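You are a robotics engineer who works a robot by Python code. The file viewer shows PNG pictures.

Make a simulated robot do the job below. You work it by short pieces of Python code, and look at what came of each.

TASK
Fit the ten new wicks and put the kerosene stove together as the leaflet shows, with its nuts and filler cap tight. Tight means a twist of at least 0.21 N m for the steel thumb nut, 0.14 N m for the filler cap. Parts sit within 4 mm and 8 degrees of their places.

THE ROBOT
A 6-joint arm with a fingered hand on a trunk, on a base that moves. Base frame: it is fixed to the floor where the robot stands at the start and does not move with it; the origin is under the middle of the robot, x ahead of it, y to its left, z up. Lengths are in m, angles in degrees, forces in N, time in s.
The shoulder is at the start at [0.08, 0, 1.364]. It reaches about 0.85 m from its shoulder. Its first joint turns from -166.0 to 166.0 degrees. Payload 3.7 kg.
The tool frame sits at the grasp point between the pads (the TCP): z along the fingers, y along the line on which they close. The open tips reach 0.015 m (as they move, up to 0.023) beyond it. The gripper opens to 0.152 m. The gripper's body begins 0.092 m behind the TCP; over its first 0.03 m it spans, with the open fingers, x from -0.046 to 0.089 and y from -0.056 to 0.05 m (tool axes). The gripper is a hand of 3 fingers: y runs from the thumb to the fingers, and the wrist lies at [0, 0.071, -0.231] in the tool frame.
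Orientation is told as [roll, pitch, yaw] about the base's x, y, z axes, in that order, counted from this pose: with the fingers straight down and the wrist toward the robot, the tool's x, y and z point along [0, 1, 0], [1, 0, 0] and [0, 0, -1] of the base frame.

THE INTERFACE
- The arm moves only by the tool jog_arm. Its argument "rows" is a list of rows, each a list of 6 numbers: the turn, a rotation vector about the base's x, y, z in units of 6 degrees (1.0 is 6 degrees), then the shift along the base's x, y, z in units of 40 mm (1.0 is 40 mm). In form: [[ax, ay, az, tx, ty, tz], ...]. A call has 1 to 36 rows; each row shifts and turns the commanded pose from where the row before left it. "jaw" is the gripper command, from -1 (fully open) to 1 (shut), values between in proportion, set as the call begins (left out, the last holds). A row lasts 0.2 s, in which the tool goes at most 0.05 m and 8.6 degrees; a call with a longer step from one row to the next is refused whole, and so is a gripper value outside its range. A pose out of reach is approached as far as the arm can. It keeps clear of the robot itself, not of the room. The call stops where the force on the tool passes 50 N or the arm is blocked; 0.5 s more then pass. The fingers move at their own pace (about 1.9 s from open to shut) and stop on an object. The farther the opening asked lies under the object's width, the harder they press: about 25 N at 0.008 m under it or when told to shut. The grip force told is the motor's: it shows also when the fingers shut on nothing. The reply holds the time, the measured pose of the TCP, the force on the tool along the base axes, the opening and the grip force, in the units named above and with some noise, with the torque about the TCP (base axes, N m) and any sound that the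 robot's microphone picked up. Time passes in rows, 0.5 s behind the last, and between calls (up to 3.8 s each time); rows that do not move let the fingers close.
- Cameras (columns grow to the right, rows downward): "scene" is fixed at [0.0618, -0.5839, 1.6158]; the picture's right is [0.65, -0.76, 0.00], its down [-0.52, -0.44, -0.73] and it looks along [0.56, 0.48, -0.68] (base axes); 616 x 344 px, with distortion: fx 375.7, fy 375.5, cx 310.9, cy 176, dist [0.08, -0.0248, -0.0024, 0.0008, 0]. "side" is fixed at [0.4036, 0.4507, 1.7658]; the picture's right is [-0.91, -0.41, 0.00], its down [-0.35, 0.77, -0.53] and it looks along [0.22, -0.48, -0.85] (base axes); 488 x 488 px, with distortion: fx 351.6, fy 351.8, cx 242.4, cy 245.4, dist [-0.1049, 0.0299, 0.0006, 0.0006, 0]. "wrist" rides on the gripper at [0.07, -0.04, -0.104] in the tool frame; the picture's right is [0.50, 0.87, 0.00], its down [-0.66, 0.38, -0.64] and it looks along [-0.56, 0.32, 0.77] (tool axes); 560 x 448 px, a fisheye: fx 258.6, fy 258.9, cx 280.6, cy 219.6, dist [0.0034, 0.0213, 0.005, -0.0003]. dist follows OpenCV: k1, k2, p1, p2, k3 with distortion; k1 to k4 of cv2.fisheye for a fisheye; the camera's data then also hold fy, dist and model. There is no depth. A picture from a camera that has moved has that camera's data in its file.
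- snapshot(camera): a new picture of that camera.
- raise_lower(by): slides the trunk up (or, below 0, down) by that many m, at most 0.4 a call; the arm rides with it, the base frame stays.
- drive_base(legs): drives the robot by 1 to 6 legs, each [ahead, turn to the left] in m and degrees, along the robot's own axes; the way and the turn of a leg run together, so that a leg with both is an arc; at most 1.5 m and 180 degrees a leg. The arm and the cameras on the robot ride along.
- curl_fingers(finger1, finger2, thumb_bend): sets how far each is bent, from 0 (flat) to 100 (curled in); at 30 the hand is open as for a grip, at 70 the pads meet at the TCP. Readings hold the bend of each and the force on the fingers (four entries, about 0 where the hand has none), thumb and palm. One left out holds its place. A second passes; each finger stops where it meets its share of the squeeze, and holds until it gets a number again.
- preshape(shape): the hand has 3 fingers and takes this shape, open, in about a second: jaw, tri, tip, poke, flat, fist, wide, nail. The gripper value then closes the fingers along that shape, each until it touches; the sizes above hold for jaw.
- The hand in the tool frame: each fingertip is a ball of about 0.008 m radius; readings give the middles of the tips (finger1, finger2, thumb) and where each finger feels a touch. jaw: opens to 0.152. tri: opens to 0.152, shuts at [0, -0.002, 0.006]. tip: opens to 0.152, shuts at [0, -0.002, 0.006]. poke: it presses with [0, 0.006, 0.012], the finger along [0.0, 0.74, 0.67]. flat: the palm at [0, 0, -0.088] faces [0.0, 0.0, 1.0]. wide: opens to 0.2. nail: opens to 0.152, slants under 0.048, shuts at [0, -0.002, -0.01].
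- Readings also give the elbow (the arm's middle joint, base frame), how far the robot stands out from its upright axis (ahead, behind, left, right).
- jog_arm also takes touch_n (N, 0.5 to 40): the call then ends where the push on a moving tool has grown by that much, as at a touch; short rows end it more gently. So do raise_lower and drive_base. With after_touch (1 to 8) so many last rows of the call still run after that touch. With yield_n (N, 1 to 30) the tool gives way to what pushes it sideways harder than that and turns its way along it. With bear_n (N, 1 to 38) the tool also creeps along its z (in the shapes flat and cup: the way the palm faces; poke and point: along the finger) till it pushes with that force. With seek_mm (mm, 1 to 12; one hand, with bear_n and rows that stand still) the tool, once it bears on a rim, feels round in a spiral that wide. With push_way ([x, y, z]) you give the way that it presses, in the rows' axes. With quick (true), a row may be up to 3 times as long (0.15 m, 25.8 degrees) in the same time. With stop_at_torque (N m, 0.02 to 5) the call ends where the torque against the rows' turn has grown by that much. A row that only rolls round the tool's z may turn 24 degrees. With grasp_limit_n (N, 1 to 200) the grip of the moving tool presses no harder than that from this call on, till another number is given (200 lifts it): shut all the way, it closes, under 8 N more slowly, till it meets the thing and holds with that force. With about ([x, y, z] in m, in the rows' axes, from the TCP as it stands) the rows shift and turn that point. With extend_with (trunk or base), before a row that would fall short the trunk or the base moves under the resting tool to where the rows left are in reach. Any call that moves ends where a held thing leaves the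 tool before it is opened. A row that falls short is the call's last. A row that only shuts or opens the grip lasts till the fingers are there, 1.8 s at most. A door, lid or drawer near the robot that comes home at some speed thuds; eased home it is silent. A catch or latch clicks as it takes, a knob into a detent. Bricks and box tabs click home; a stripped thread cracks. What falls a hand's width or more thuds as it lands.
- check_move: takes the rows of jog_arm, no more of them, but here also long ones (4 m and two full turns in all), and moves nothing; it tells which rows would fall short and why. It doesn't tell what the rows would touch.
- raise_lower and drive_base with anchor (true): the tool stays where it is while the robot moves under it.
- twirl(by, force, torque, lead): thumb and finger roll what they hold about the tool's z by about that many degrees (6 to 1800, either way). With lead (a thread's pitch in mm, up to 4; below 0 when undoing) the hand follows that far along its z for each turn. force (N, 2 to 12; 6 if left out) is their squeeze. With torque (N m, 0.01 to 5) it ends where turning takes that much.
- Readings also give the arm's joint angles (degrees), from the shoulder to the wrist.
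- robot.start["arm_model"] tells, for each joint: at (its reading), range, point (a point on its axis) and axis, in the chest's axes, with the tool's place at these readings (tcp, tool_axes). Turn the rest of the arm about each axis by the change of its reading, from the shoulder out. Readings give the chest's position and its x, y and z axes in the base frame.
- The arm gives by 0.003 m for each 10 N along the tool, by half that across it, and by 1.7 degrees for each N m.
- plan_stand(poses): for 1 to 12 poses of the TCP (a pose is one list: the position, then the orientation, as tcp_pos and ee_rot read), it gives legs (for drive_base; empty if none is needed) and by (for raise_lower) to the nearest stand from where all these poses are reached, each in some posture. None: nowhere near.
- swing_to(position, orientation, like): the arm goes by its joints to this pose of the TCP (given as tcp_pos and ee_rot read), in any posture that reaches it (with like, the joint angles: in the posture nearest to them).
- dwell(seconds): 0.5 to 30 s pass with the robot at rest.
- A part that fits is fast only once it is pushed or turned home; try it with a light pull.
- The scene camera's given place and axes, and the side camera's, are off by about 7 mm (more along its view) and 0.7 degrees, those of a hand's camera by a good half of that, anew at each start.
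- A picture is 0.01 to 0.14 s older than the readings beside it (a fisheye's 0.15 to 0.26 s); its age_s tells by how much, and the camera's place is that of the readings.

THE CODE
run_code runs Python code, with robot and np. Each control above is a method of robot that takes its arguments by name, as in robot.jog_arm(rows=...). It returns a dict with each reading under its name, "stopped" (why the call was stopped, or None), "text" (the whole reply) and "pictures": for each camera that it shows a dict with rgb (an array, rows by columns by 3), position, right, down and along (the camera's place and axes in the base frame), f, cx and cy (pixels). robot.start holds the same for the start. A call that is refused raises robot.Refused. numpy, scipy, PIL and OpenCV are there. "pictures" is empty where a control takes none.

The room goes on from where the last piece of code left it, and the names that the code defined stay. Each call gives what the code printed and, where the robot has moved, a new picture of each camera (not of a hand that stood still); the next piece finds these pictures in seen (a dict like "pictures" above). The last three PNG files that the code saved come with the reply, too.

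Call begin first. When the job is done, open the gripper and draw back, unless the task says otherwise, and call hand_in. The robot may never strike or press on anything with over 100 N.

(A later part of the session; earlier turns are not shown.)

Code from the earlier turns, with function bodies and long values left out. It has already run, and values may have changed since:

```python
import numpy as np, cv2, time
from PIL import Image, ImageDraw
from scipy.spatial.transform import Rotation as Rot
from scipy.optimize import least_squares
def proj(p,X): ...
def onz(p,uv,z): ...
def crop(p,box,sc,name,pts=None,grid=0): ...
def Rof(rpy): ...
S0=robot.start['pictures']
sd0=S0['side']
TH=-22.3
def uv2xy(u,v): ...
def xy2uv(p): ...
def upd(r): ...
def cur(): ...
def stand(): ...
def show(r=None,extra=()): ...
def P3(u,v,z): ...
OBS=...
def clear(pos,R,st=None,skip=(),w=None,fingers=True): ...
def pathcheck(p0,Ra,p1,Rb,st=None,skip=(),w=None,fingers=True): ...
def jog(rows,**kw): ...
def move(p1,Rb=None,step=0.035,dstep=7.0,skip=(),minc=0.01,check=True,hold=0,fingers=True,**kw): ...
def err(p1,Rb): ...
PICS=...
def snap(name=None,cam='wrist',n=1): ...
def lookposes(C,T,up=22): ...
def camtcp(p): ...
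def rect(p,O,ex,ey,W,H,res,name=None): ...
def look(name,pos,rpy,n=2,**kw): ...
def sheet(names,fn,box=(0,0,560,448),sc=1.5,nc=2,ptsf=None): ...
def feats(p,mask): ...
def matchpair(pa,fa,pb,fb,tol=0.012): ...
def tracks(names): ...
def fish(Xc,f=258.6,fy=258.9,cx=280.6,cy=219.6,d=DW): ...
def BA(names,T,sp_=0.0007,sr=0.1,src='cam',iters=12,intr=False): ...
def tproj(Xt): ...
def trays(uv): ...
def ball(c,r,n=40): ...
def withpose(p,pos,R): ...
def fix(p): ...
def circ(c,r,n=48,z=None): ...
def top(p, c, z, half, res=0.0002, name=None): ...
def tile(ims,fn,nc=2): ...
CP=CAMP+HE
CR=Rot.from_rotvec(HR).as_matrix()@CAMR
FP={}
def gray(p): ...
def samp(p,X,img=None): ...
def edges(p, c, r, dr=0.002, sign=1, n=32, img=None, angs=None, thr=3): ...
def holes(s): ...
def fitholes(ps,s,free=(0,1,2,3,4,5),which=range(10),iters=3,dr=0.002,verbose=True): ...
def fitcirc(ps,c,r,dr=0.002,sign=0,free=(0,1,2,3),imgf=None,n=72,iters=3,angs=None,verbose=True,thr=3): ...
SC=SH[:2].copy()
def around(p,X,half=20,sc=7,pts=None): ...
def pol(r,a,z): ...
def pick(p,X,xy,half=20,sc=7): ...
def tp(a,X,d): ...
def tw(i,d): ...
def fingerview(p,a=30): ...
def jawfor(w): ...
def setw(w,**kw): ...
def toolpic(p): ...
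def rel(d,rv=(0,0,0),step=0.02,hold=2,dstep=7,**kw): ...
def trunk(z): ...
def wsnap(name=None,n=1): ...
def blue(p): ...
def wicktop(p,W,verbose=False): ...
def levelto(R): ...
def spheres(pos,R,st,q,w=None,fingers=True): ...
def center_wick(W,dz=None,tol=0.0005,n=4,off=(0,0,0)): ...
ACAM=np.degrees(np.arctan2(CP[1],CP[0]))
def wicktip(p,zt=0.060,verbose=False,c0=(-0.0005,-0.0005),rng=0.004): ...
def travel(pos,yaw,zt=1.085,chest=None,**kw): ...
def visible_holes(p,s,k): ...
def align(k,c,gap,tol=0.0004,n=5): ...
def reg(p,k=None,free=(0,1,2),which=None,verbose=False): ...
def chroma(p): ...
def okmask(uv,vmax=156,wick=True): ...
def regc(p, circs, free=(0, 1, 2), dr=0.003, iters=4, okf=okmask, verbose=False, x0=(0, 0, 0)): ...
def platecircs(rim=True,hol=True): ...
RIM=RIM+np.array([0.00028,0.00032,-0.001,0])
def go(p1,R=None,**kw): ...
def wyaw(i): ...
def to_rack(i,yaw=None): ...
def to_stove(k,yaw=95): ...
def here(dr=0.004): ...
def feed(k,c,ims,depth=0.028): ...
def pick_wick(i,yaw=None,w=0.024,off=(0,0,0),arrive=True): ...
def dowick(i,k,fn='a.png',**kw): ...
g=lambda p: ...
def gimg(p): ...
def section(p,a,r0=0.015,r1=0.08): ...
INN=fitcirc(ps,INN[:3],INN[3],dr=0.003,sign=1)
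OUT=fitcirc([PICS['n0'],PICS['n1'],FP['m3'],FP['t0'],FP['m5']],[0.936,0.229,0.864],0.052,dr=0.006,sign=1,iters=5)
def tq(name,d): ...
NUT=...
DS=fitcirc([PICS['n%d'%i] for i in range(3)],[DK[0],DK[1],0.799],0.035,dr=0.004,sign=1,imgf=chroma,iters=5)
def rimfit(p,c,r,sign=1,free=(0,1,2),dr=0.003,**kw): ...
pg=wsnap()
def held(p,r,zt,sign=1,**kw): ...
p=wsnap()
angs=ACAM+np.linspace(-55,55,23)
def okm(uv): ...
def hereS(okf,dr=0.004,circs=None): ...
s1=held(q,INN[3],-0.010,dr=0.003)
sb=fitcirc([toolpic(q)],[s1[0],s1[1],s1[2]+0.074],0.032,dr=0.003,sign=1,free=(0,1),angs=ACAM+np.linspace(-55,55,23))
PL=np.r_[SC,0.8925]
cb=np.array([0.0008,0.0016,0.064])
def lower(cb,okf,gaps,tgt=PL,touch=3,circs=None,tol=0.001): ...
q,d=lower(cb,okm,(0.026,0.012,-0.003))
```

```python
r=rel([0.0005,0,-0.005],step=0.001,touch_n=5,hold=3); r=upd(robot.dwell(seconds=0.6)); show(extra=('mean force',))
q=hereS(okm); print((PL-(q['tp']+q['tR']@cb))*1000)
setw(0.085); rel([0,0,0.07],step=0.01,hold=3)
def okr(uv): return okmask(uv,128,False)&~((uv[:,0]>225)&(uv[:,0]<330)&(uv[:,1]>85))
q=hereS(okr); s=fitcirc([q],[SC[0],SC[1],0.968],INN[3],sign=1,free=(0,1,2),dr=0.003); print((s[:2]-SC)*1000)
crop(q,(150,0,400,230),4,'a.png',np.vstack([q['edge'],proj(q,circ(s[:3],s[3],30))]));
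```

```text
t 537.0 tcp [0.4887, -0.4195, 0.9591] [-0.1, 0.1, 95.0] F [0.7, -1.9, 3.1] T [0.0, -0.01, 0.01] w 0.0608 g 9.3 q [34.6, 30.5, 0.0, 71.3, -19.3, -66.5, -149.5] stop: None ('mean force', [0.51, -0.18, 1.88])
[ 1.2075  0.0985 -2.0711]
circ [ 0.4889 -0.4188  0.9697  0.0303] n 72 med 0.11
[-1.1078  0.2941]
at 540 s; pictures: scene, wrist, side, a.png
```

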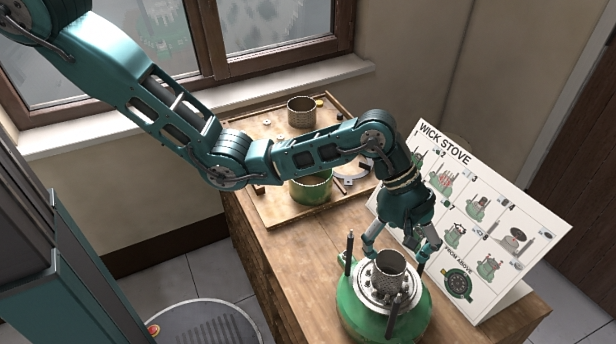

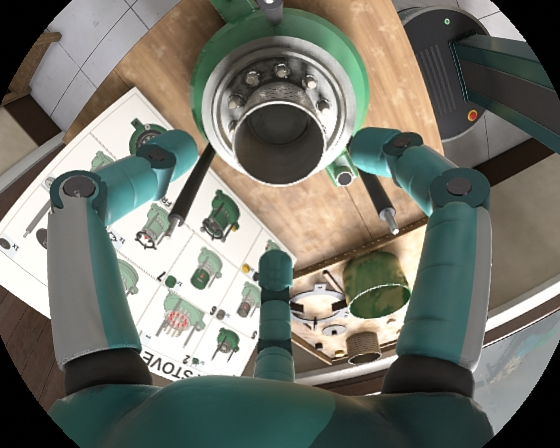

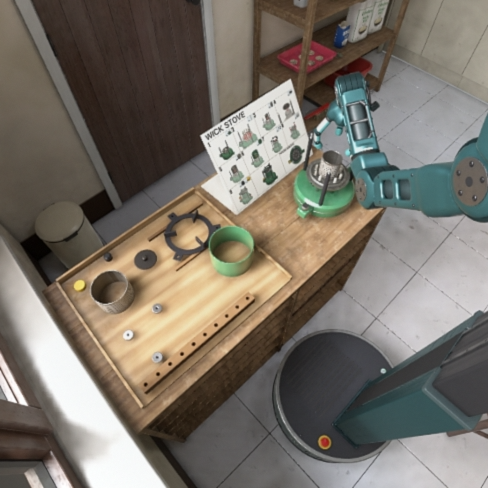

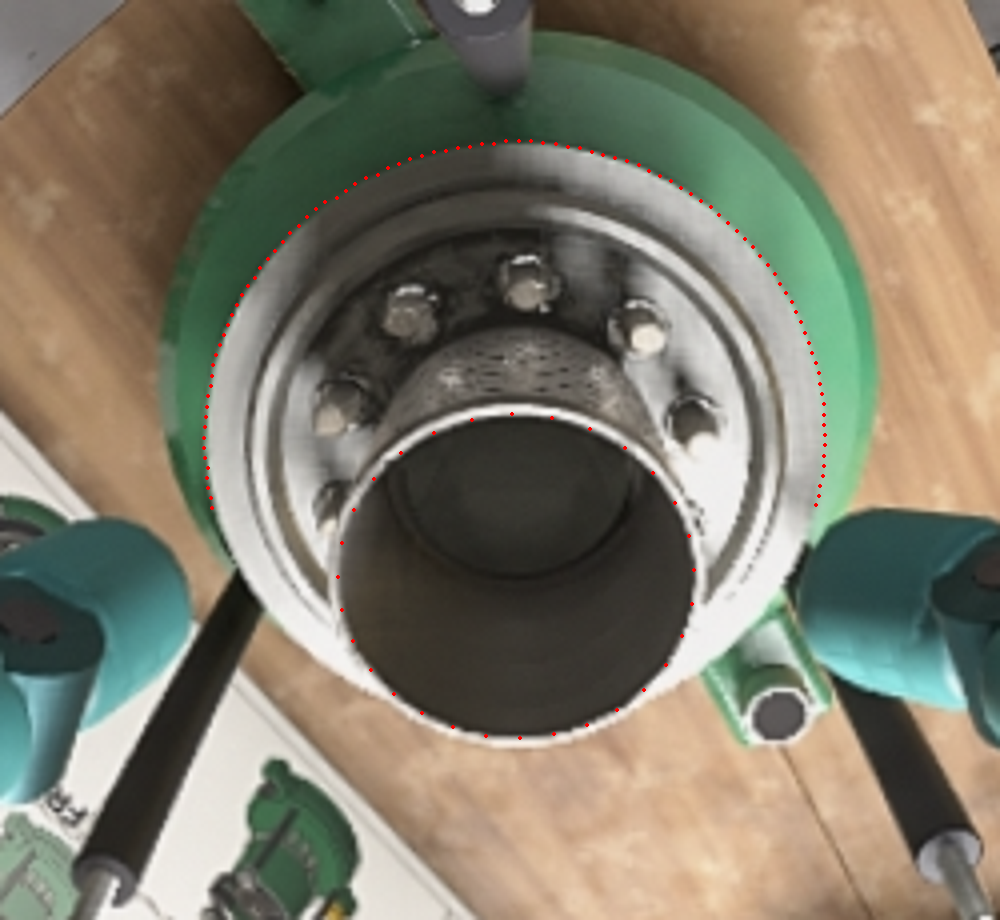

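```python
OBS['stove2']=(SC[0],SC[1],0.036,0.972)
for z in (0,0.45): print(xy2uv(onz(sd0,[450,433],z)[0]))
w_=fix(S0['wrist']); print([xy2uv(x) for x in onz(w_,[[40,50],[28,62]],0.0)])
for u,v in ((0.14,0.25),(0.145,0.25),(0.14,0.27)):
    x,y=uv2xy(u,v)
    for nm,pos,yaws in (('disc',[0.9205,0.0774,0.815],(140,150,160)),('outer',[0.933,0.2214,0.855],(150,160,170)),('ring',[0.84,-0.065,0.82],(120,130,140)),('stove',[0.49,-0.419,0.96],(80,95)),('stove hi',[0.49,-0.419,1.09],(80,95)),('postB',[0.577,-0.456,1.0],(80,95)),('spindle',[0.4216,-0.5294,0.86],(60,80)),('nutA',[0.8322,0.3087,0.805],(160,170))):
        print((u,v),nm,[(yw,[round(clear(pos,Rof([0,0,yw]),[x,y,TH,cz])[0]) for cz in (1.1,1.15,1.2,1.25,1.3,1.35,1.4,1.45)]) for yw in yaws])
crop(sd0,(300,300,488,488),4,'a.png');
```

```text
[-0.4078 -0.1792]
[-0.2523  0.0118]
[array([-0.6408, -0.2546]), array([-0.6841, -0.3645])]
(0.14, 0.25) disc [(140, [26, 29, 33, 23, -99, -99, -99, -99]), (150, [16, 18, 21, 25, -99, -99, -99, -99]), (160, [6, 7, 9, 11, -99, -99, -99, -99])]
(0.14, 0.25) outer [(150, [29, 32, 35, 17, -99, -99, -99, -99]), (160, [19, 21, 23, 28, -99, -99, -99, -99]), (170, [9, 10, 12, 14, -99, -99, -99, -99])]
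(0.14, 0.25) ring [(120, [21, 27, 33, 37, 43, -99, -99, -99]), (130, [17, 20, 22, 26, 30, 28, -99, -99]), (140, [8, 10, 12, 14, 17, 23, -99, -99])]
(0.14, 0.25) stove [(80, [14, 15, 17, 19, 21, 24, 28, 33]), (95, [2, 3, 4, 5, 6, 8, 10, 13])]
(0.14, 0.25) stove hi [(80, [12, 11, 12, 14, 16, 18, 20, 22]), (95, [2, 2, 2, 2, 3, 4, 5, 7])]
(0.14, 0.25) postB [(80, [-99, -99, -99, -99, -99, -99, -99, -99]), (95, [-99, 13, 13, 15, 17, -99, -99, -99])]
(0.14, 0.25) spindle [(60, [-99, -99, -99, -99, -99, -99, -99, -99]), (80, [-99, -99, -99, -99, -99, -99, -99, -99])]
(0.14, 0.25) nutA [(160, [19, 25, 30, 34, 39, 37, -99, -99]), (170, [15, 17, 20, 23, 27, 34, -99, -99])]
(0.145, 0.25) disc [(140, [25, 28, 32, 30, -99, -99, -99, -99]), (150, [16, 18, 20, 25, -99, -99, -99, -99]), (160, [6, 7, 8, 11, -99, -99, -99, -99])]
(0.145, 0.25) outer [(150, [28, 31, 35, 26, -99, -99, -99, -99]), (160, [18, 20, 23, 27, -99, -99, -99, -99]), (170, [8, 10, 12, 14, 17, -99, -99, -99])]
(0.145, 0.25) ring [(120, [20, 26, 32, 36, 42, 25, -99, -99]), (130, [17, 19, 22, 25, 30, 33, -99, -99]), (140, [8, 10, 12, 14, 17, 22, -99, -99])]
(0.145, 0.25) stove [(80, [13, 14, 16, 18, 21, 24, 27, 33]), (95, [2, 2, 3, 4, 6, 7, 9, 12])]
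(0.145, 0.25) stove hi [(80, [11, 10, 12, 14, 15, 17, 19, 22]), (95, [1, 1, 1, 2, 3, 4, 5, 6])]
(0.145, 0.25) postB [(80, [-99, -99, 21, 22, -99, -99, -99, -99]), (95, [-99, 12, 13, 14, 16, 13, -99, -99])]
(0.145, 0.25) spindle [(60, [-99, -99, -99, -99, -99, -99, -99, -99]), (80, [-99, -99, -99, -99, -99, -99, -99, -99])]
(0.145, 0.25) nutA [(160, [18, 25, 30, 34, 39, 39, -99, -99]), (170, [15, 17, 20, 23, 27, 33, -99, -99])]
(0.14, 0.27) disc [(140, [24, 26, 30, 31, -99, -99, -99, -99]), (150, [14, 16, 18, 22, -99, -99, -99, -99]), (160, [4, 5, 6, 8, -99, -99, -99, -99])]
(0.14, 0.27) outer [(150, [26, 28, 32, 34, -99, -99, -99, -99]), (160, [16, 18, 20, 24, 20, -99, -99, -99]), (170, [6, 8, 9, 11, 15, -99, -99, -99])]
(0.14, 0.27) ring [(120, [22, 27, 31, 35, 40, 18, -99, -99]), (130, [15, 18, 20, 23, 28, 29, -99, -99]), (140, [7, 8, 10, 12, 15, 20, -99, -99])]
(0.14, 0.27) stove [(80, [14, 15, 17, 19, 21, 24, 29, -99]), (95, [2, 2, 3, 4, 5, 7, 9, 13])]
(0.14, 0.27) stove hi [(80, [14, 13, 14, 15, 16, 18, 20, 22]), (95, [2, 1, 2, 2, 3, 4, 5, 6])]
(0.14, 0.27) postB [(80, [-99, -99, -99, -99, -99, -99, -99, -99]), (95, [-99, -99, -99, -99, -99, -99, -99, -99])]
(0.14, 0.27) spindle [(60, [-99, -99, -99, -99, -99, -99, -99, -99]), (80, [-99, -99, -99, -99, -99, -99, -99, -99])]
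(0.14, 0.27) nutA [(160, [17, 24, 28, 31, 36, 43, -99, -99]), (170, [13, 15, 18, 21, 24, 30, 23, -99])]
at 540 s; pictures: a.png
```

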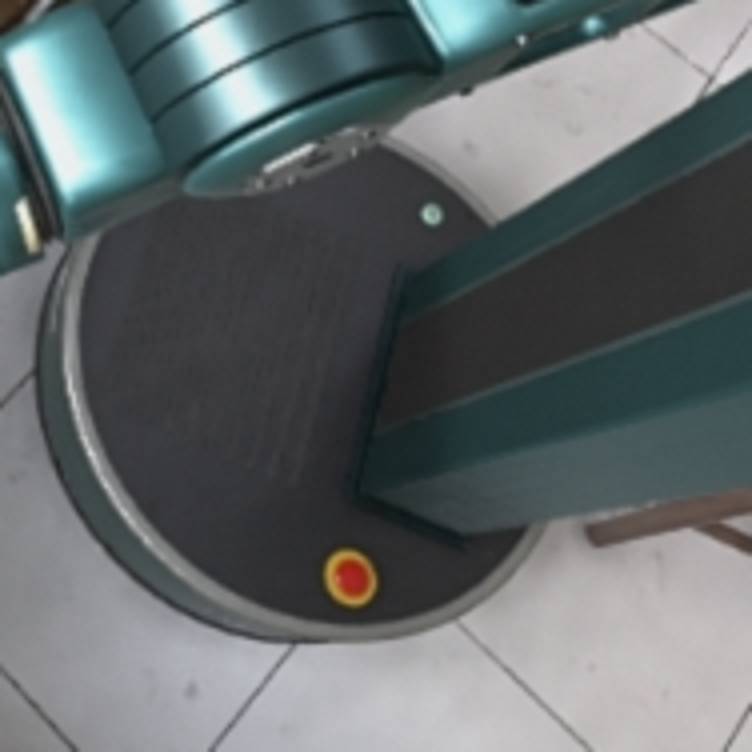

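```python
go([SC[0],SC[1],1.10],step=0.02,skip=('stove2',)); go([0.56,-0.36,1.12],[0,0,90]); setw(0.05); show()
r=upd(robot.drive_base(legs=[[-0.09,0],[0,50],[0.153,0],[0,-50]])); show(); print(xy2uv(stand()),stand(),r['stands out'])
```

```text
t 544.7 tcp [0.5597, -0.3596, 1.1197] [0.0, -0.2, 90.1] F [0.1, -0.3, 1.1] T [0.0, 0.0, 0.0] w 0.0482 g 0.1 q [22.6, 40.3, 0.0, 89.7, -27.3, -98.5, -146.6] stop: None
t 551.5 tcp [0.5976, -0.2727, 1.1201] [0.0, -0.3, 87.6] F [0.6, 0.8, -0.5] T [-0.02, -0.01, -0.01] w 0.0493 g 0.0 q [22.6, 40.4, 0.0, 89.5, -27.3, -98.5, -146.6] stop: None
[0.1264 0.2403] [0.2081, 0.1744, np.float64(-24.507021888458723), 1.4477] [0.594, 0.268, 0.304, 0.335]
at 551 s; pictures: scene, wrist, side
```

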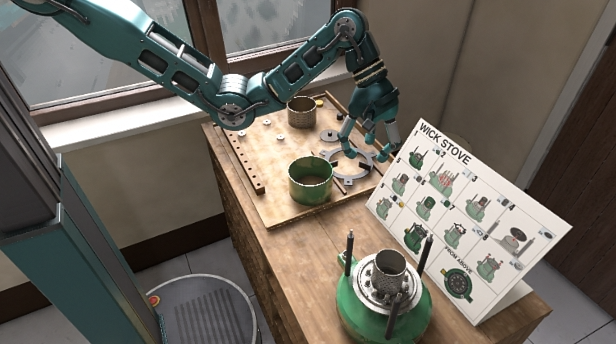

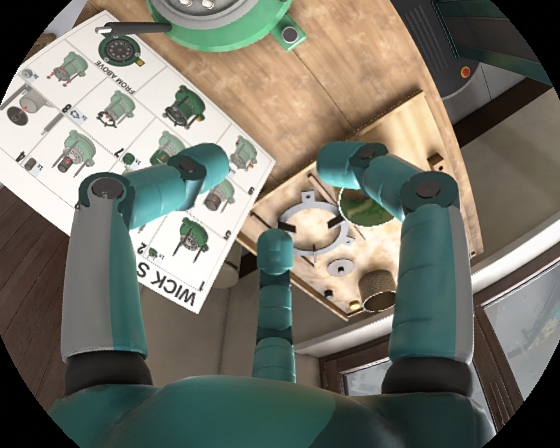

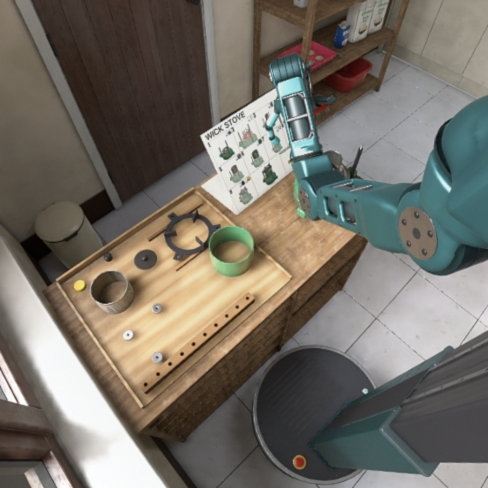

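```python
def uvview(p,z,u0,u1,v0,v1,res=0.001):
    im=Image.fromarray(rect(p,P3(u0,v1,z),P3(1,0,0),P3(0,-1,0),u1-u0,v1-v0,res)); d=ImageDraw.Draw(im)
    for u in np.arange(np.ceil(u0*20)/20,u1,0.05): d.line([((u-u0)/res,0),((u-u0)/res,im.height)],fill=(255,0,0)); d.text(((u-u0)/res+2,2),'%.2f'%u,fill=(255,255,0))
    return im
w_=fix(S0['wrist'])
tile([uvview(FP['m4'],0.78,0.33,0.53,0.1,0.75,0.0007),uvview(FP['s5'],0.78,0.33,0.53,-0.45,0.2,0.0007),uvview(w_,0.0,0.3,0.55,0.0,0.8,0.0009),uvview(w_,0.2,0.3,0.55,0.0,0.8,0.0009),uvview(w_,0.78,0.3,0.55,0.0,0.8,0.0009)],'a.png',5)
```

```text
at 551 s; pictures: a.png
```

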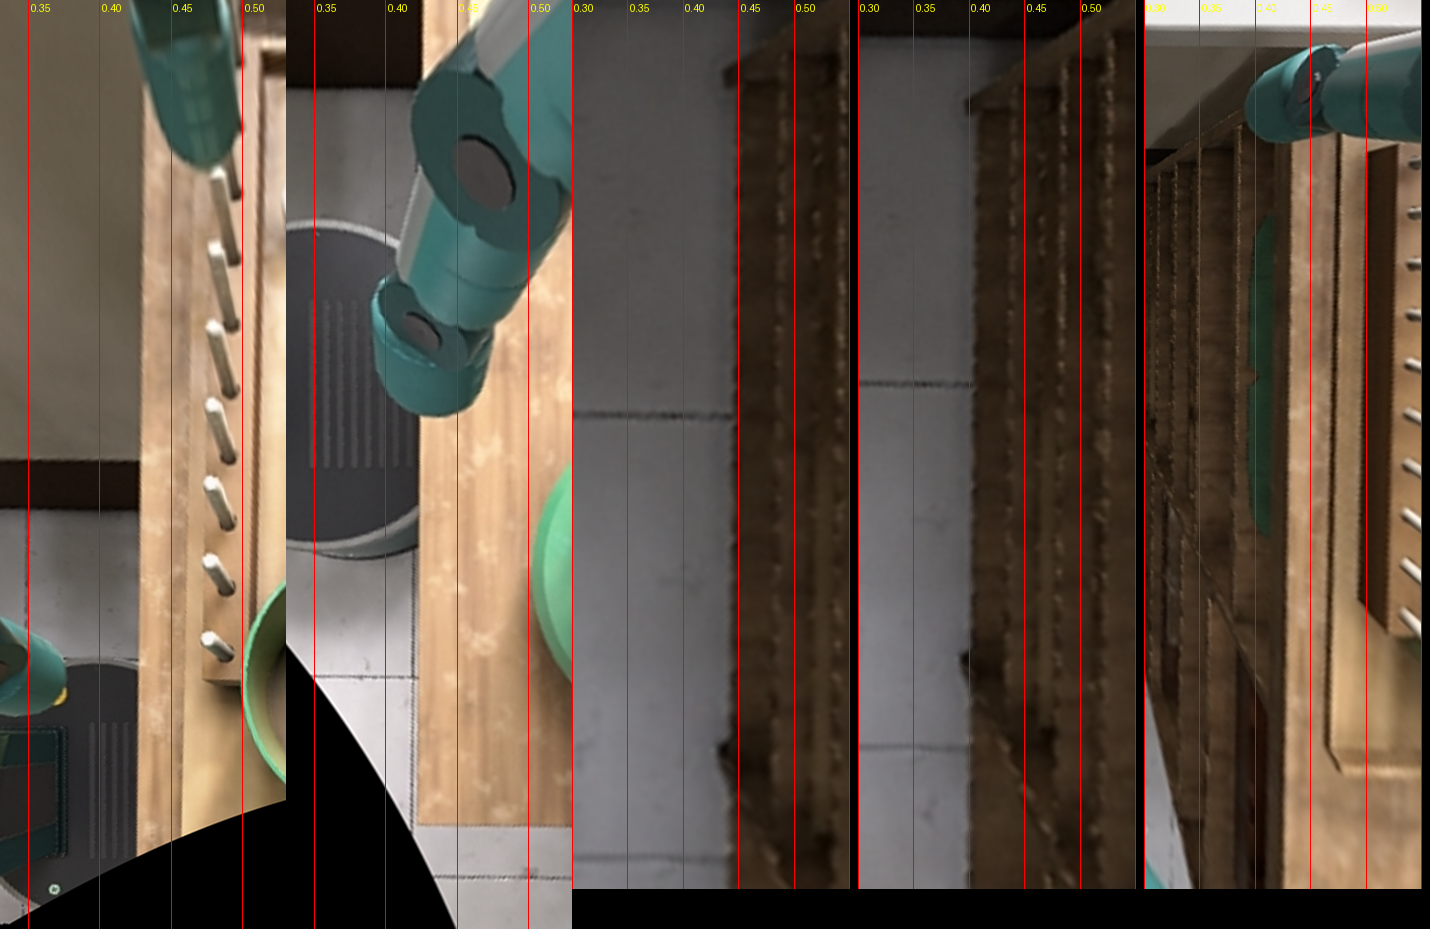

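```python
r=upd(robot.drive_base(legs=[[0.015,0]])); show(); print(xy2uv(stand()),stand())
go([0.72,-0.10,1.13],[0,0,110]); go([0.84,0.06,1.13],[0,0,140]); setw(0.152); trunk(1.26); show()
go([0.90,0.02,0.93],[0,0,135],dstep=4); PICS['d0']=wsnap(n=2)
go([0.93,0.12,0.93],[0,0,145],dstep=4); PICS['d1']=wsnap(n=2); show()
setw(0.036); go([0.9205,0.0774,0.90],[0,0,145]); trunk(1.21); show(); PICS['d2']=wsnap(n=2)
tile([crop(PICS['d%d'%i],(40,0,400,300),2.2,None) for i in range(3)],'a.png',2)
```

```text
t 552.5 tcp [0.6084, -0.2774, 1.1216] [-0.1, -0.2, 87.6] F [0.3, 0.3, 0.2] T [0.01, 0.0, 0.0] w 0.0493 g 0.2 q [22.6, 40.4, 0.0, 89.5, -27.3, -98.6, -146.6] stop: None
[0.1363 0.2395] [0.217, 0.1699, np.float64(-24.49421838275354), 1.4465]
t 561.0 tcp [0.8386, 0.06, 0.9456] [0.1, -0.1, 140.3] F [0.3, -0.5, -0.3] T [-0.03, 0.01, 0.03] w 0.151 g 0.2 q [-20.9, 44.6, 0.0, 83.1, -22.3, -93.4, -152.2] stop: None
t 563.8 tcp [0.9294, 0.1228, 0.9317] [0.1, 0.0, 144.8] F [0.0, -1.7, 0.7] T [-0.01, 0.01, -0.01] w 0.151 g 0.0 q [-27.3, 61.9, 0.0, 42.4, -24.5, -72.6, -141.4] stop: None
t 568.8 tcp [0.9195, 0.0765, 0.8477] [-0.3, 0.1, 145.3] F [-0.6, 0.3, -0.1] T [-0.01, 0.0, 0.0] w 0.0355 g 0.0 q [-22.5, 57.0, 0.0, 46.6, -21.6, -69.5, -145.8] stop: None
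at 569 s; pictures: scene, wrist, side, a.png
```

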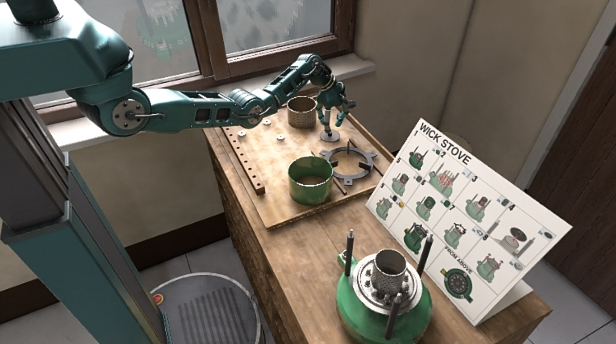

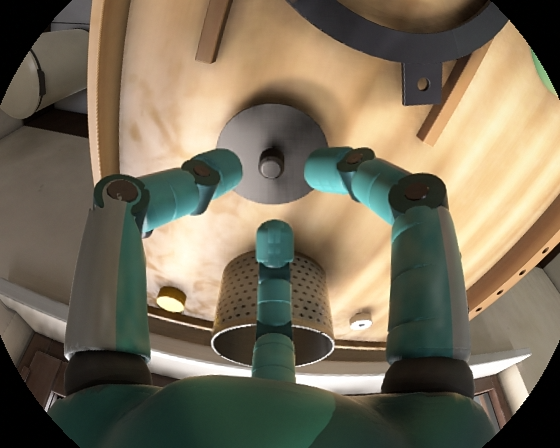

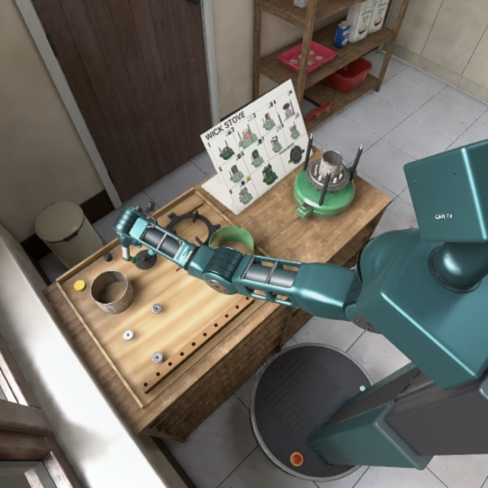

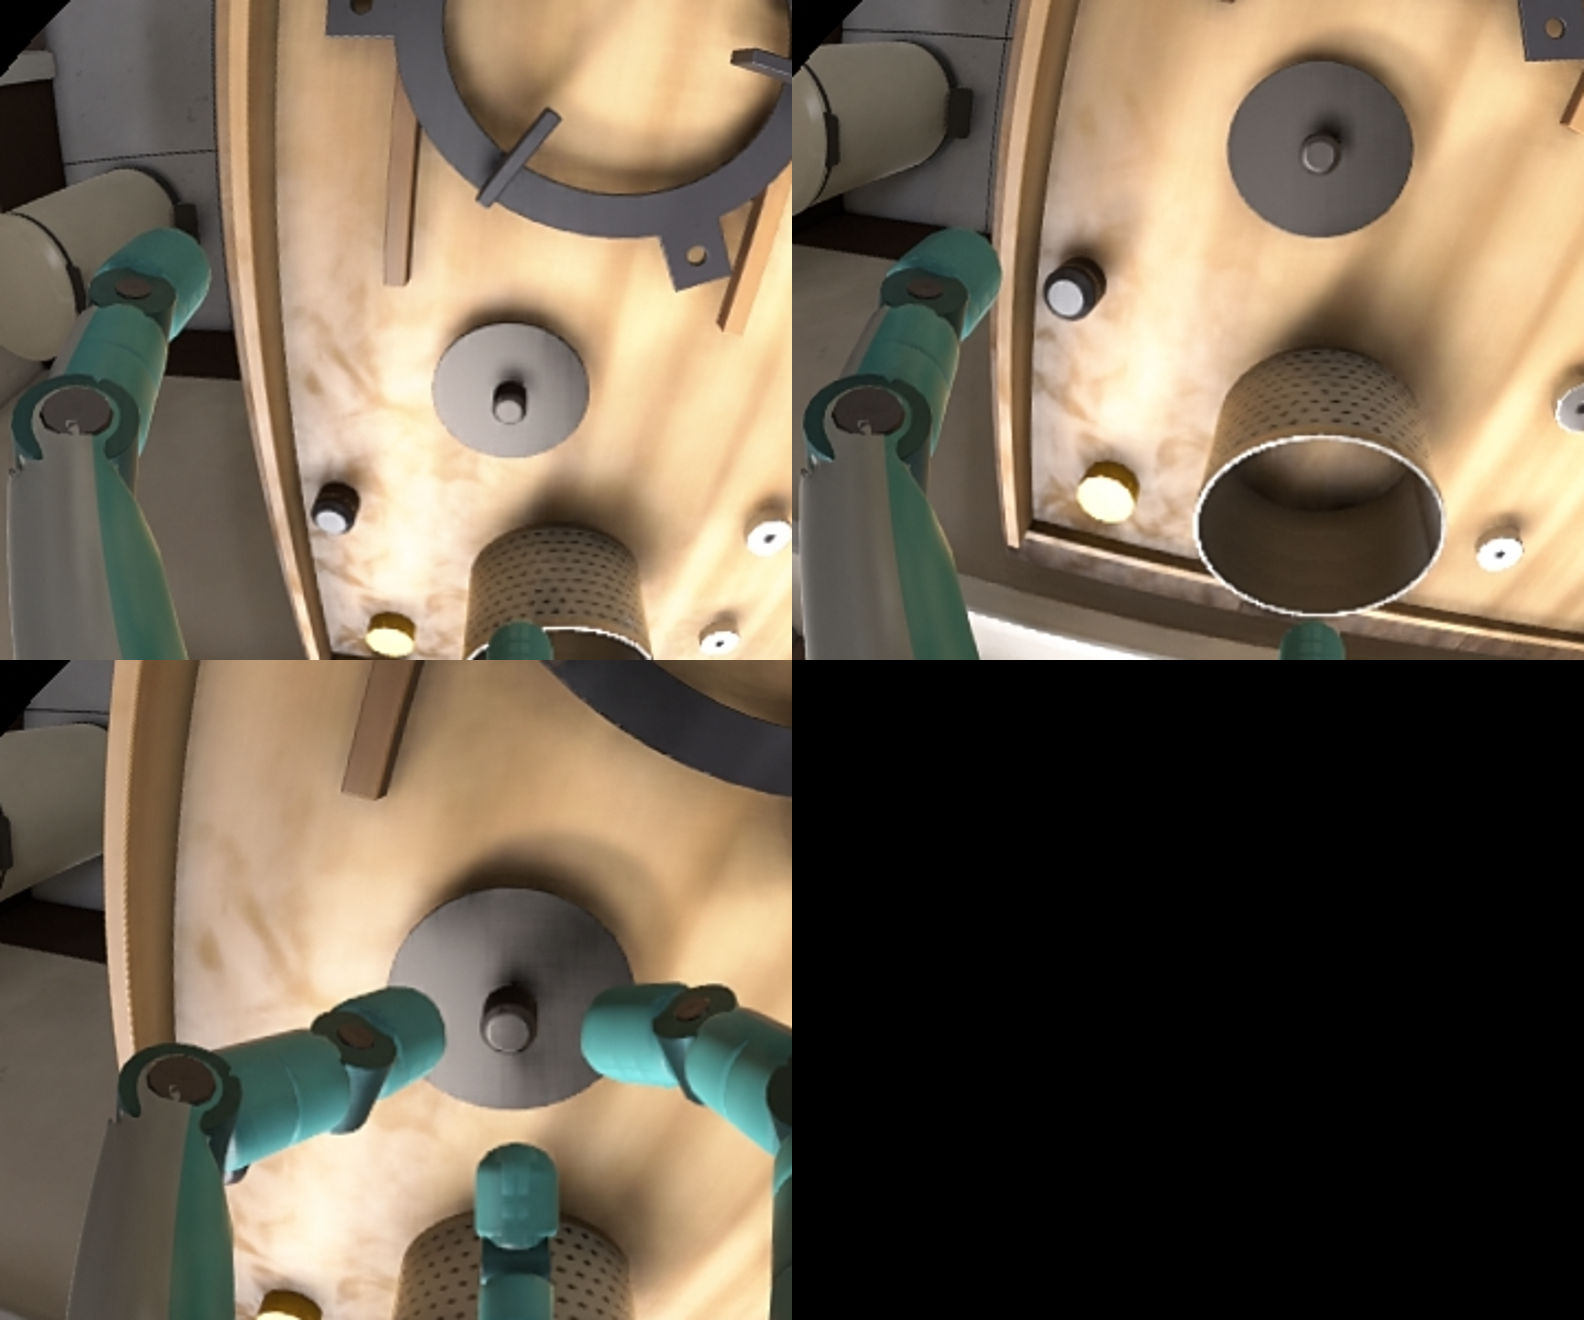

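```python
DK=tq('disc knob top',dict(n0=(263,346),n1=(1027,92),n2=(181,842),d0=(509,408),d1=(1319,156),d2=(508,1030)))
KN=tq('knob',dict(n1=(858,224),n2=(28,970),d0=(331,519),d1=(1066,297)))
CAP=tq('cap',dict(n0=(211,574),d0=(389,639),d1=(1107,497)))
NUT['A']=tq('nutA',dict(n0=(525,609),n1=(1265,502),n2=(448,1235),d0=(719,642),d1=(1499,554)))
NUT['C']=tq('nutC',dict(n1=(1321,341),n2=(497,1091),d0=(769,538)))
DS=fitcirc([PICS[n] for n in ('n0','n1','n2','d0','d1','d2')],DS[:3],DS[3],dr=0.003,sign=1,imgf=chroma,iters=4)
OUT=fitcirc([PICS[n] for n in ('n0','n1','d1')],OUT[:3],OUT[3],dr=0.004,sign=1,iters=4)
p=PICS['d2']; s=fitcirc([p],DS[:3],DS[3],dr=0.003,sign=1,imgf=chroma,free=(0,1,2)); d=s[:3]-p['tp']; print(d*1000)
setw(0.028)
r=rel([d[0],d[1],d[2]+0.03],step=0.008,hold=3); p=wsnap(); s=fitcirc([p],DS[:3],DS[3],dr=0.003,sign=1,imgf=chroma,free=(0,1,2)); d=s[:3]-p['tp']; print(d*1000)
r=rel([d[0],d[1],d[2]+0.011],step=0.002,touch_n=2.5,hold=3); show(); p=wsnap(); s=fitcirc([p],DS[:3],DS[3],dr=0.003,sign=1,imgf=chroma,free=(0,1,2)); d=s[:3]-p['tp']; print(d*1000)
crop(p,(190,100,360,260),6,'a.png',proj(p,circ(s[:3],s[3],40)));
```

```text
disc knob top [0.9221 0.0777 0.8113] [0.64, 1.18, 0.99, 1.0, 0.64, 2.41] [0.8236 0.4218]
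knob [1.0382 0.1206 0.8074] [1.77, 1.21, 0.45, 1.2] [0.9148 0.5055]
cap [1.0601 0.2416 0.8013] [0.44, 0.63, 1.08] [0.8892 0.6258]
nutA [0.8327 0.3114 0.8011] [0.78, 0.61, 1.03, 0.84, 0.66] [0.6522 0.6041]
nutC [0.8001 0.2063 0.803 ] [0.97, 1.69, 0.57] [0.662  0.4945]
circ [0.9215 0.0775 0.799  0.036 ] n 410 med 0.464
circ [0.9352 0.2232 0.8645 0.052 ] n 202 med 0.442
circ [0.9223 0.0774 0.8014 0.036 ] n 58 med 0.151
[  0.923    0.9732 -46.2401]
circ [0.9218 0.0765 0.8008 0.036 ] n 62 med 0.227
[ -0.2143  -0.0892 -31.5275]
t 574.2 tcp [0.9226, 0.0777, 0.8142] [-0.3, 0.0, 145.3] F [-0.1, 0.6, -0.4] T [0.0, 0.01, 0.02] w 0.0278 g 0.0 q [-22.6, 57.1, 0.0, 38.6, -23.0, -62.4, -142.5] stop: stopped in row 12: the force on the tool changed by as much as was asked; the commanded pose now lies on the row's line, as far along as the tool got
circ [0.921  0.0773 0.8027 0.036 ] n 62 med 0.234
[ -0.4957  -0.3957 -11.8488]
at 574 s; pictures: scene, wrist, side, a.png
```

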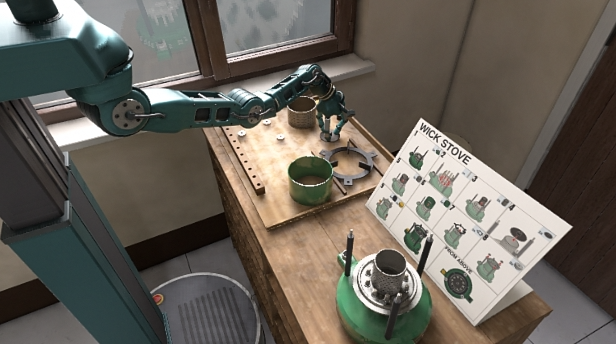

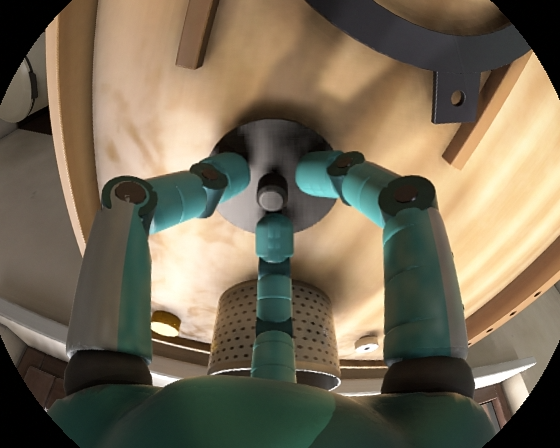

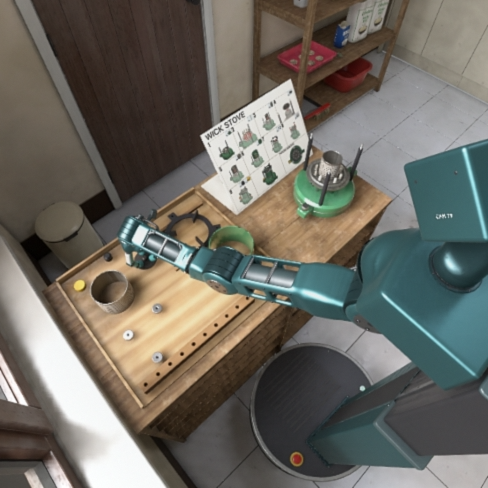

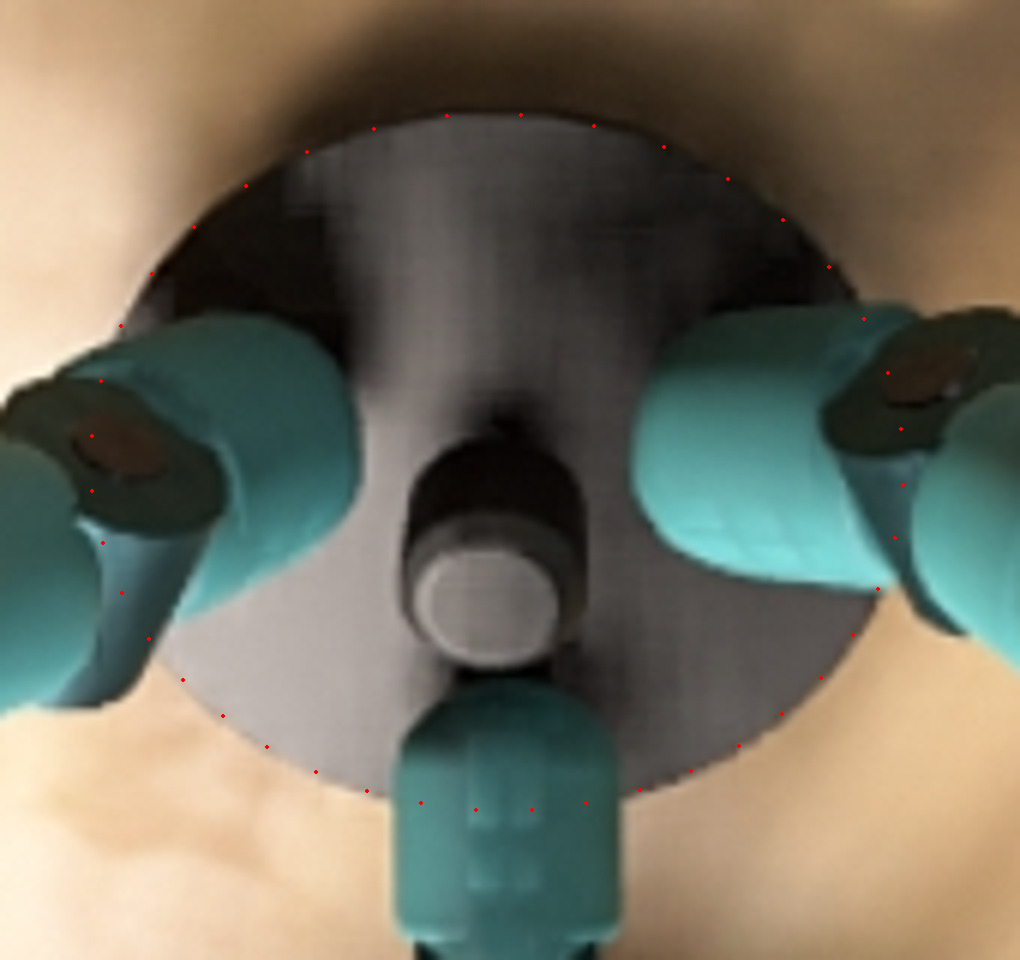

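```python
jog([[0]*6],jaw=1,grasp_limit_n=8); r=upd(robot.dwell(seconds=0.6)); show(extra=('finger forces','mean force','fingertips'))
r=rel([0,0,0.03],step=0.005,hold=3); show(extra=('finger forces','mean force'))
def heldtilt(p,r,c0,sign=1,imgf=gray,dr=0.004,okf=None,n=90,thr=5,verbose=True):
    # circle of known radius in the tool frame, with tilt
    q=toolpic(p); x=np.r_[c0,0,0].astype(float)
    for it in range(4):
        Rm=Rot.from_rotvec([x[3],x[4],0]).as_matrix(); qq=dict(q); Rc=CR@Rm; qq.update(position=Rm.T@(CP-x[:3]),right=Rc[0],down=Rc[1],along=Rc[2])
        e=edges(qq,np.zeros(3),r,dr if it<2 else 0.0015,sign,n,imgf(p),thr=thr); uv=proj(qq,e)
        if okf is not None: uv=uv[okf(uv)]
        V=trays(uv)
        def res(y):
            Rm=Rot.from_rotvec([y[3],y[4],0]).as_matrix(); o=Rm.T@(CP-y[:3]); v=V@Rm; P=o+v*(-o[2]/v[:,2])[:,None]
            return np.r_[(np.linalg.norm(P[:,:2],axis=1)-r)*1000,np.degrees(y[3:])*0.05]
        o=least_squares(res,x,loss='cauchy',f_scale=0.2,x_scale=[1e-3]*3+[1e-2]*2); x=o.x
    if verbose: print('held',(x[:3]*1000).round(1),'tilt',np.degrees(x[3:]).round(1),len(uv),np.median(abs(o.fun)).round(2))
    return x,uv
okd=lambda uv:(uv[:,1]<158)|((uv[:,1]>212)&(abs(uv[:,0]-275)>22))
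p=wsnap(); x,uv=heldtilt(p,0.036,[0,0,0.013],imgf=chroma,okf=okd)
crop(p,(190,100,360,260),6,'a.png',uv);
```

```text
t 575.5 tcp [0.9228, 0.0776, 0.814] [-0.3, 0.0, 145.3] F [0.3, -0.2, -0.2] T [-0.01, -0.03, -0.01] w 0.0122 g 5.4 q [-22.6, 57.1, 0.0, 38.6, -23.0, -62.4, -142.5] stop: None ('finger forces', [4.4, 5.7, 0.1, 0.1, 7.1, 0.0]) ('mean force', [0.05, -0.07, 1.17]) ('fingertips', [[0.012, 0.0069, 0.0064], [-0.0126, 0.0077, 0.0061], [0.0005, -0.0129, 0.0054]])
t 577.4 tcp [0.9209, 0.0791, 0.843] [-0.3, 0.0, 145.3] F [-0.5, 0.1, -0.6] T [-0.01, -0.01, 0.03] w 0.0115 g 7.9 q [-22.7, 57.2, 0.0, 44.6, -21.9, -68.1, -145.0] stop: None ('finger forces', [6.2, 7.7, 0.1, 0.1, 7.2, 0.1]) ('mean force', [0.06, 0.38, -0.78])
held [ 0.3  1.9 13.5] tilt [-1.3 -0.1] 50 0.06
at 577 s; pictures: scene, wrist, side, a.png
```

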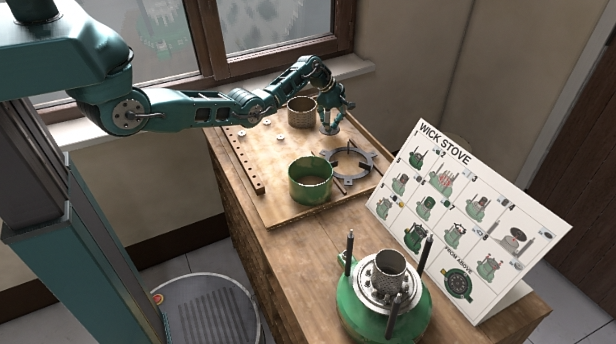

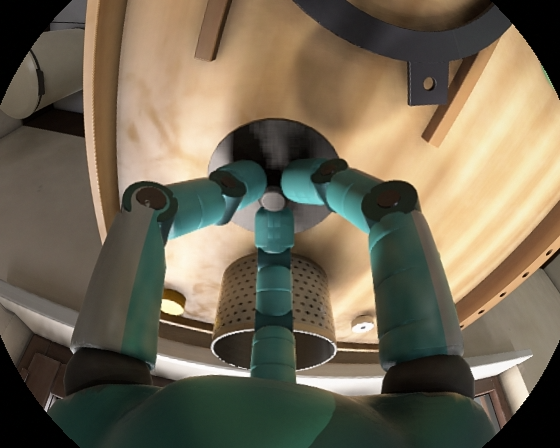

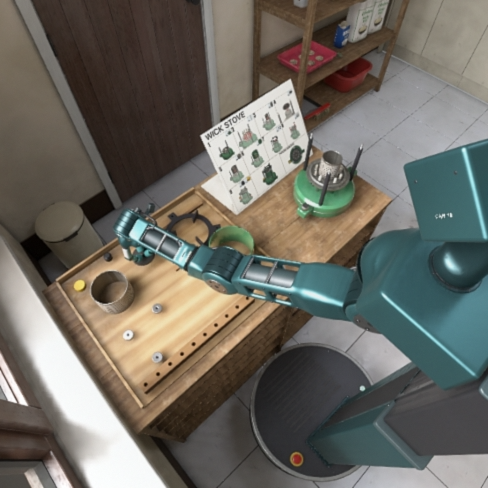

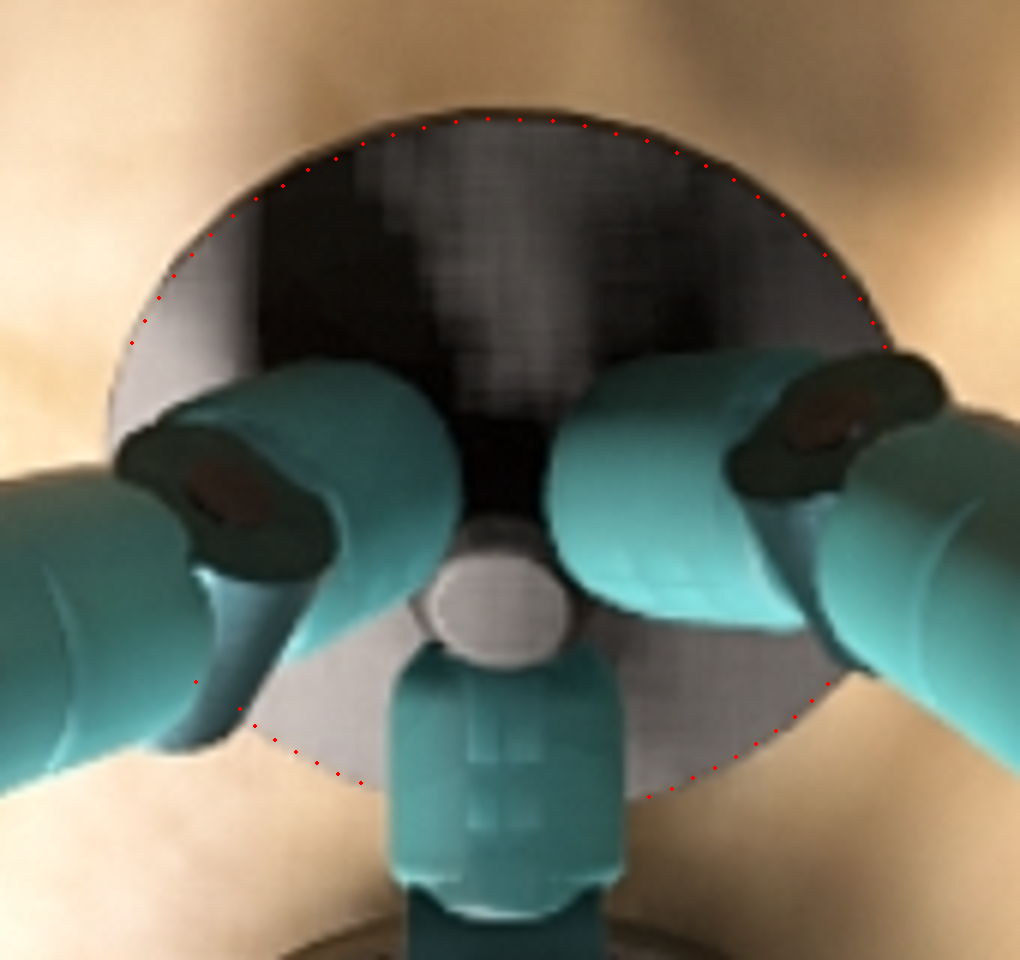

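```python
rel([0,0,0.05],step=0.015); trunk(1.42); show()
go([0.72,-0.10,1.10],[0,0,108],step=0.03,dstep=5); go([SC[0],SC[1],1.08],[0,0,85],step=0.03,dstep=5)
go([SC[0],SC[1],1.03],[0,0,85],step=0.015); show()
def okm(uv):
    u,v=uv.T; return okmask(uv,152,False)&~((u>203)&(u<345)&(v>95))
q=hereS(okm); x,uv=heldtilt(q,0.036,[0,0.002,0.0135],imgf=gray,sign=0,okf=okd)
s=fitcirc([q],[0.4889,-0.4188,0.9697],INN[3],sign=1,free=(0,1),dr=0.003,angs=85+116+np.linspace(-50,50,21))
print(q['shift']*1000)
crop(q,(150,0,400,270),4,'a.png',np.vstack([q['edge'],uv,proj(q,circ(s[:3],s[3],30))]));
```

```text
t 582.5 tcp [0.9218, 0.0771, 1.1054] [-0.3, 0.0, 145.3] F [0.0, 0.1, -1.2] T [0.0, 0.0, -0.03] w 0.0119 g 8.1 q [-22.5, 59.4, 0.0, 51.4, -20.8, -76.4, -148.6] stop: None
t 591.2 tcp [0.4892, -0.4189, 1.032] [0.1, 0.2, 84.9] F [-0.1, 0.4, -1.2] T [-0.01, 0.0, 0.0] w 0.0118 g 8.2 q [42.7, 45.2, 0.0, 65.5, -18.3, -74.8, -153.1] stop: None
held [2.4 1.1 8.9] tilt [1.3 2.5] 48 0.12
circ [ 0.4885 -0.4187  0.9697  0.0303] n 21 med 0.08
[0.803  0.3829 1.1341]
at 591 s; pictures: scene, wrist, side, a.png
```

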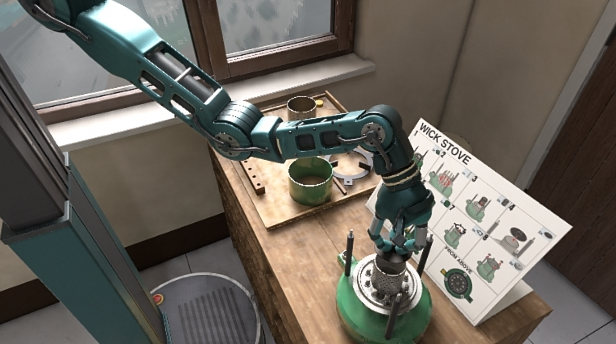

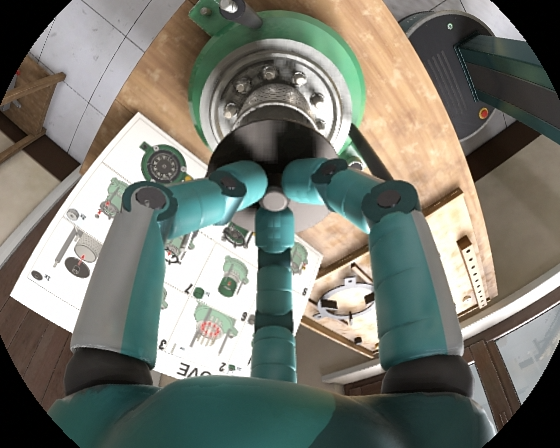

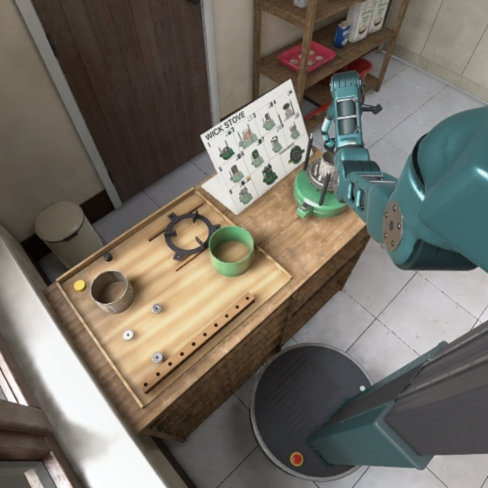

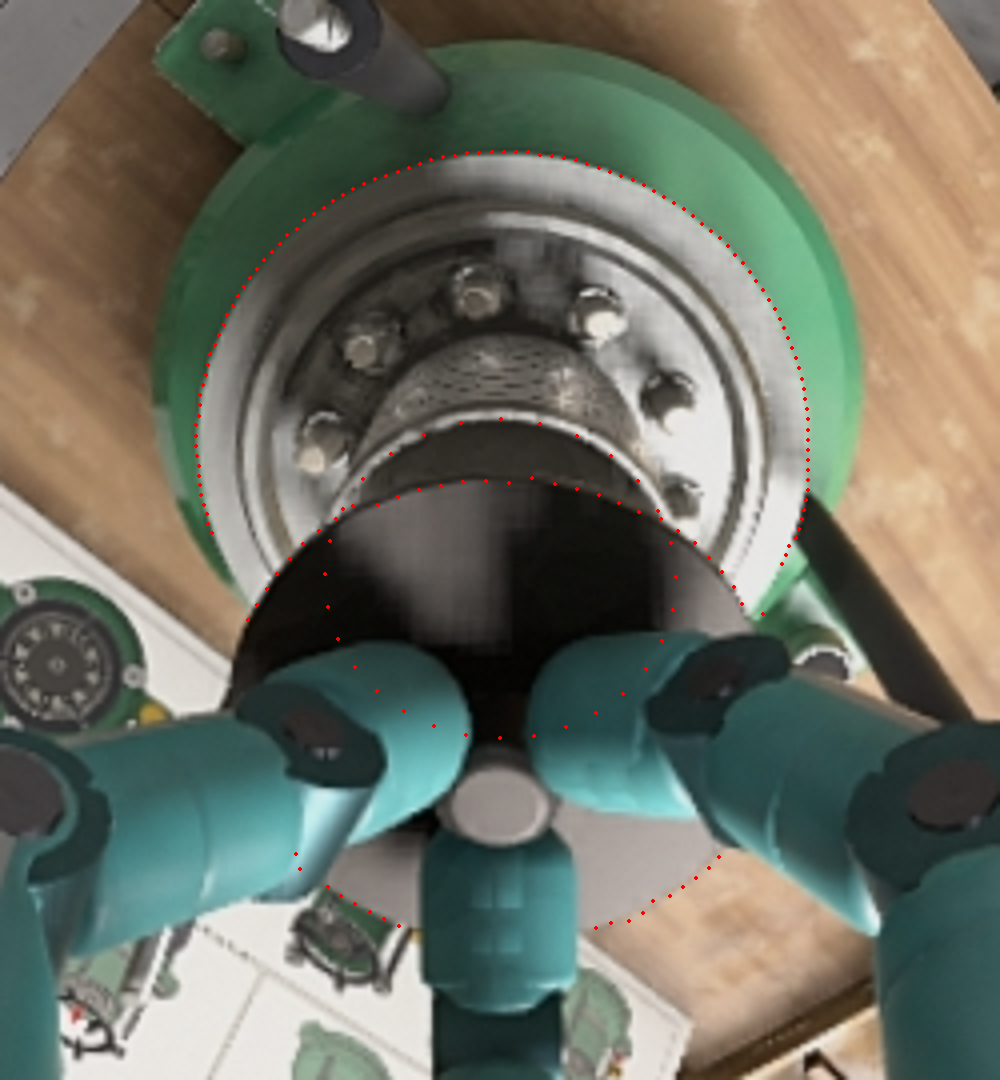

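```python
cb=np.array([0.0003,0.0018,0.0135]); TG=np.array([0.4888,-0.4188,0.9717])
q,d=lower(cb,okm,(0.025,0.013,-0.004),tgt=TG,touch=2.5)
x,uv=heldtilt(q,0.036,[0,0.002,0.0135],imgf=gray,sign=0,okf=okd)
crop(q,(150,0,400,270),4,'a.png',np.vstack([q['edge'],uv]));
```

```text
d [ -0.5  -1.4 -45.6] 106
 d [ -0.5   0.5 -23.5] 110
 d [  0.2   0.3 -13.3] 106
  touch
 end d [ 0.4 -0.6  0.9] [0.37, -0.13, 0.16] [-0.01, -0.01, 0.0] [0.1, 0.3, 84.9]
held [ 1.9  1.4 10.5] tilt [-1.9 -1. ] 50 0.18
at 598 s; pictures: scene, wrist, side, a.png
```

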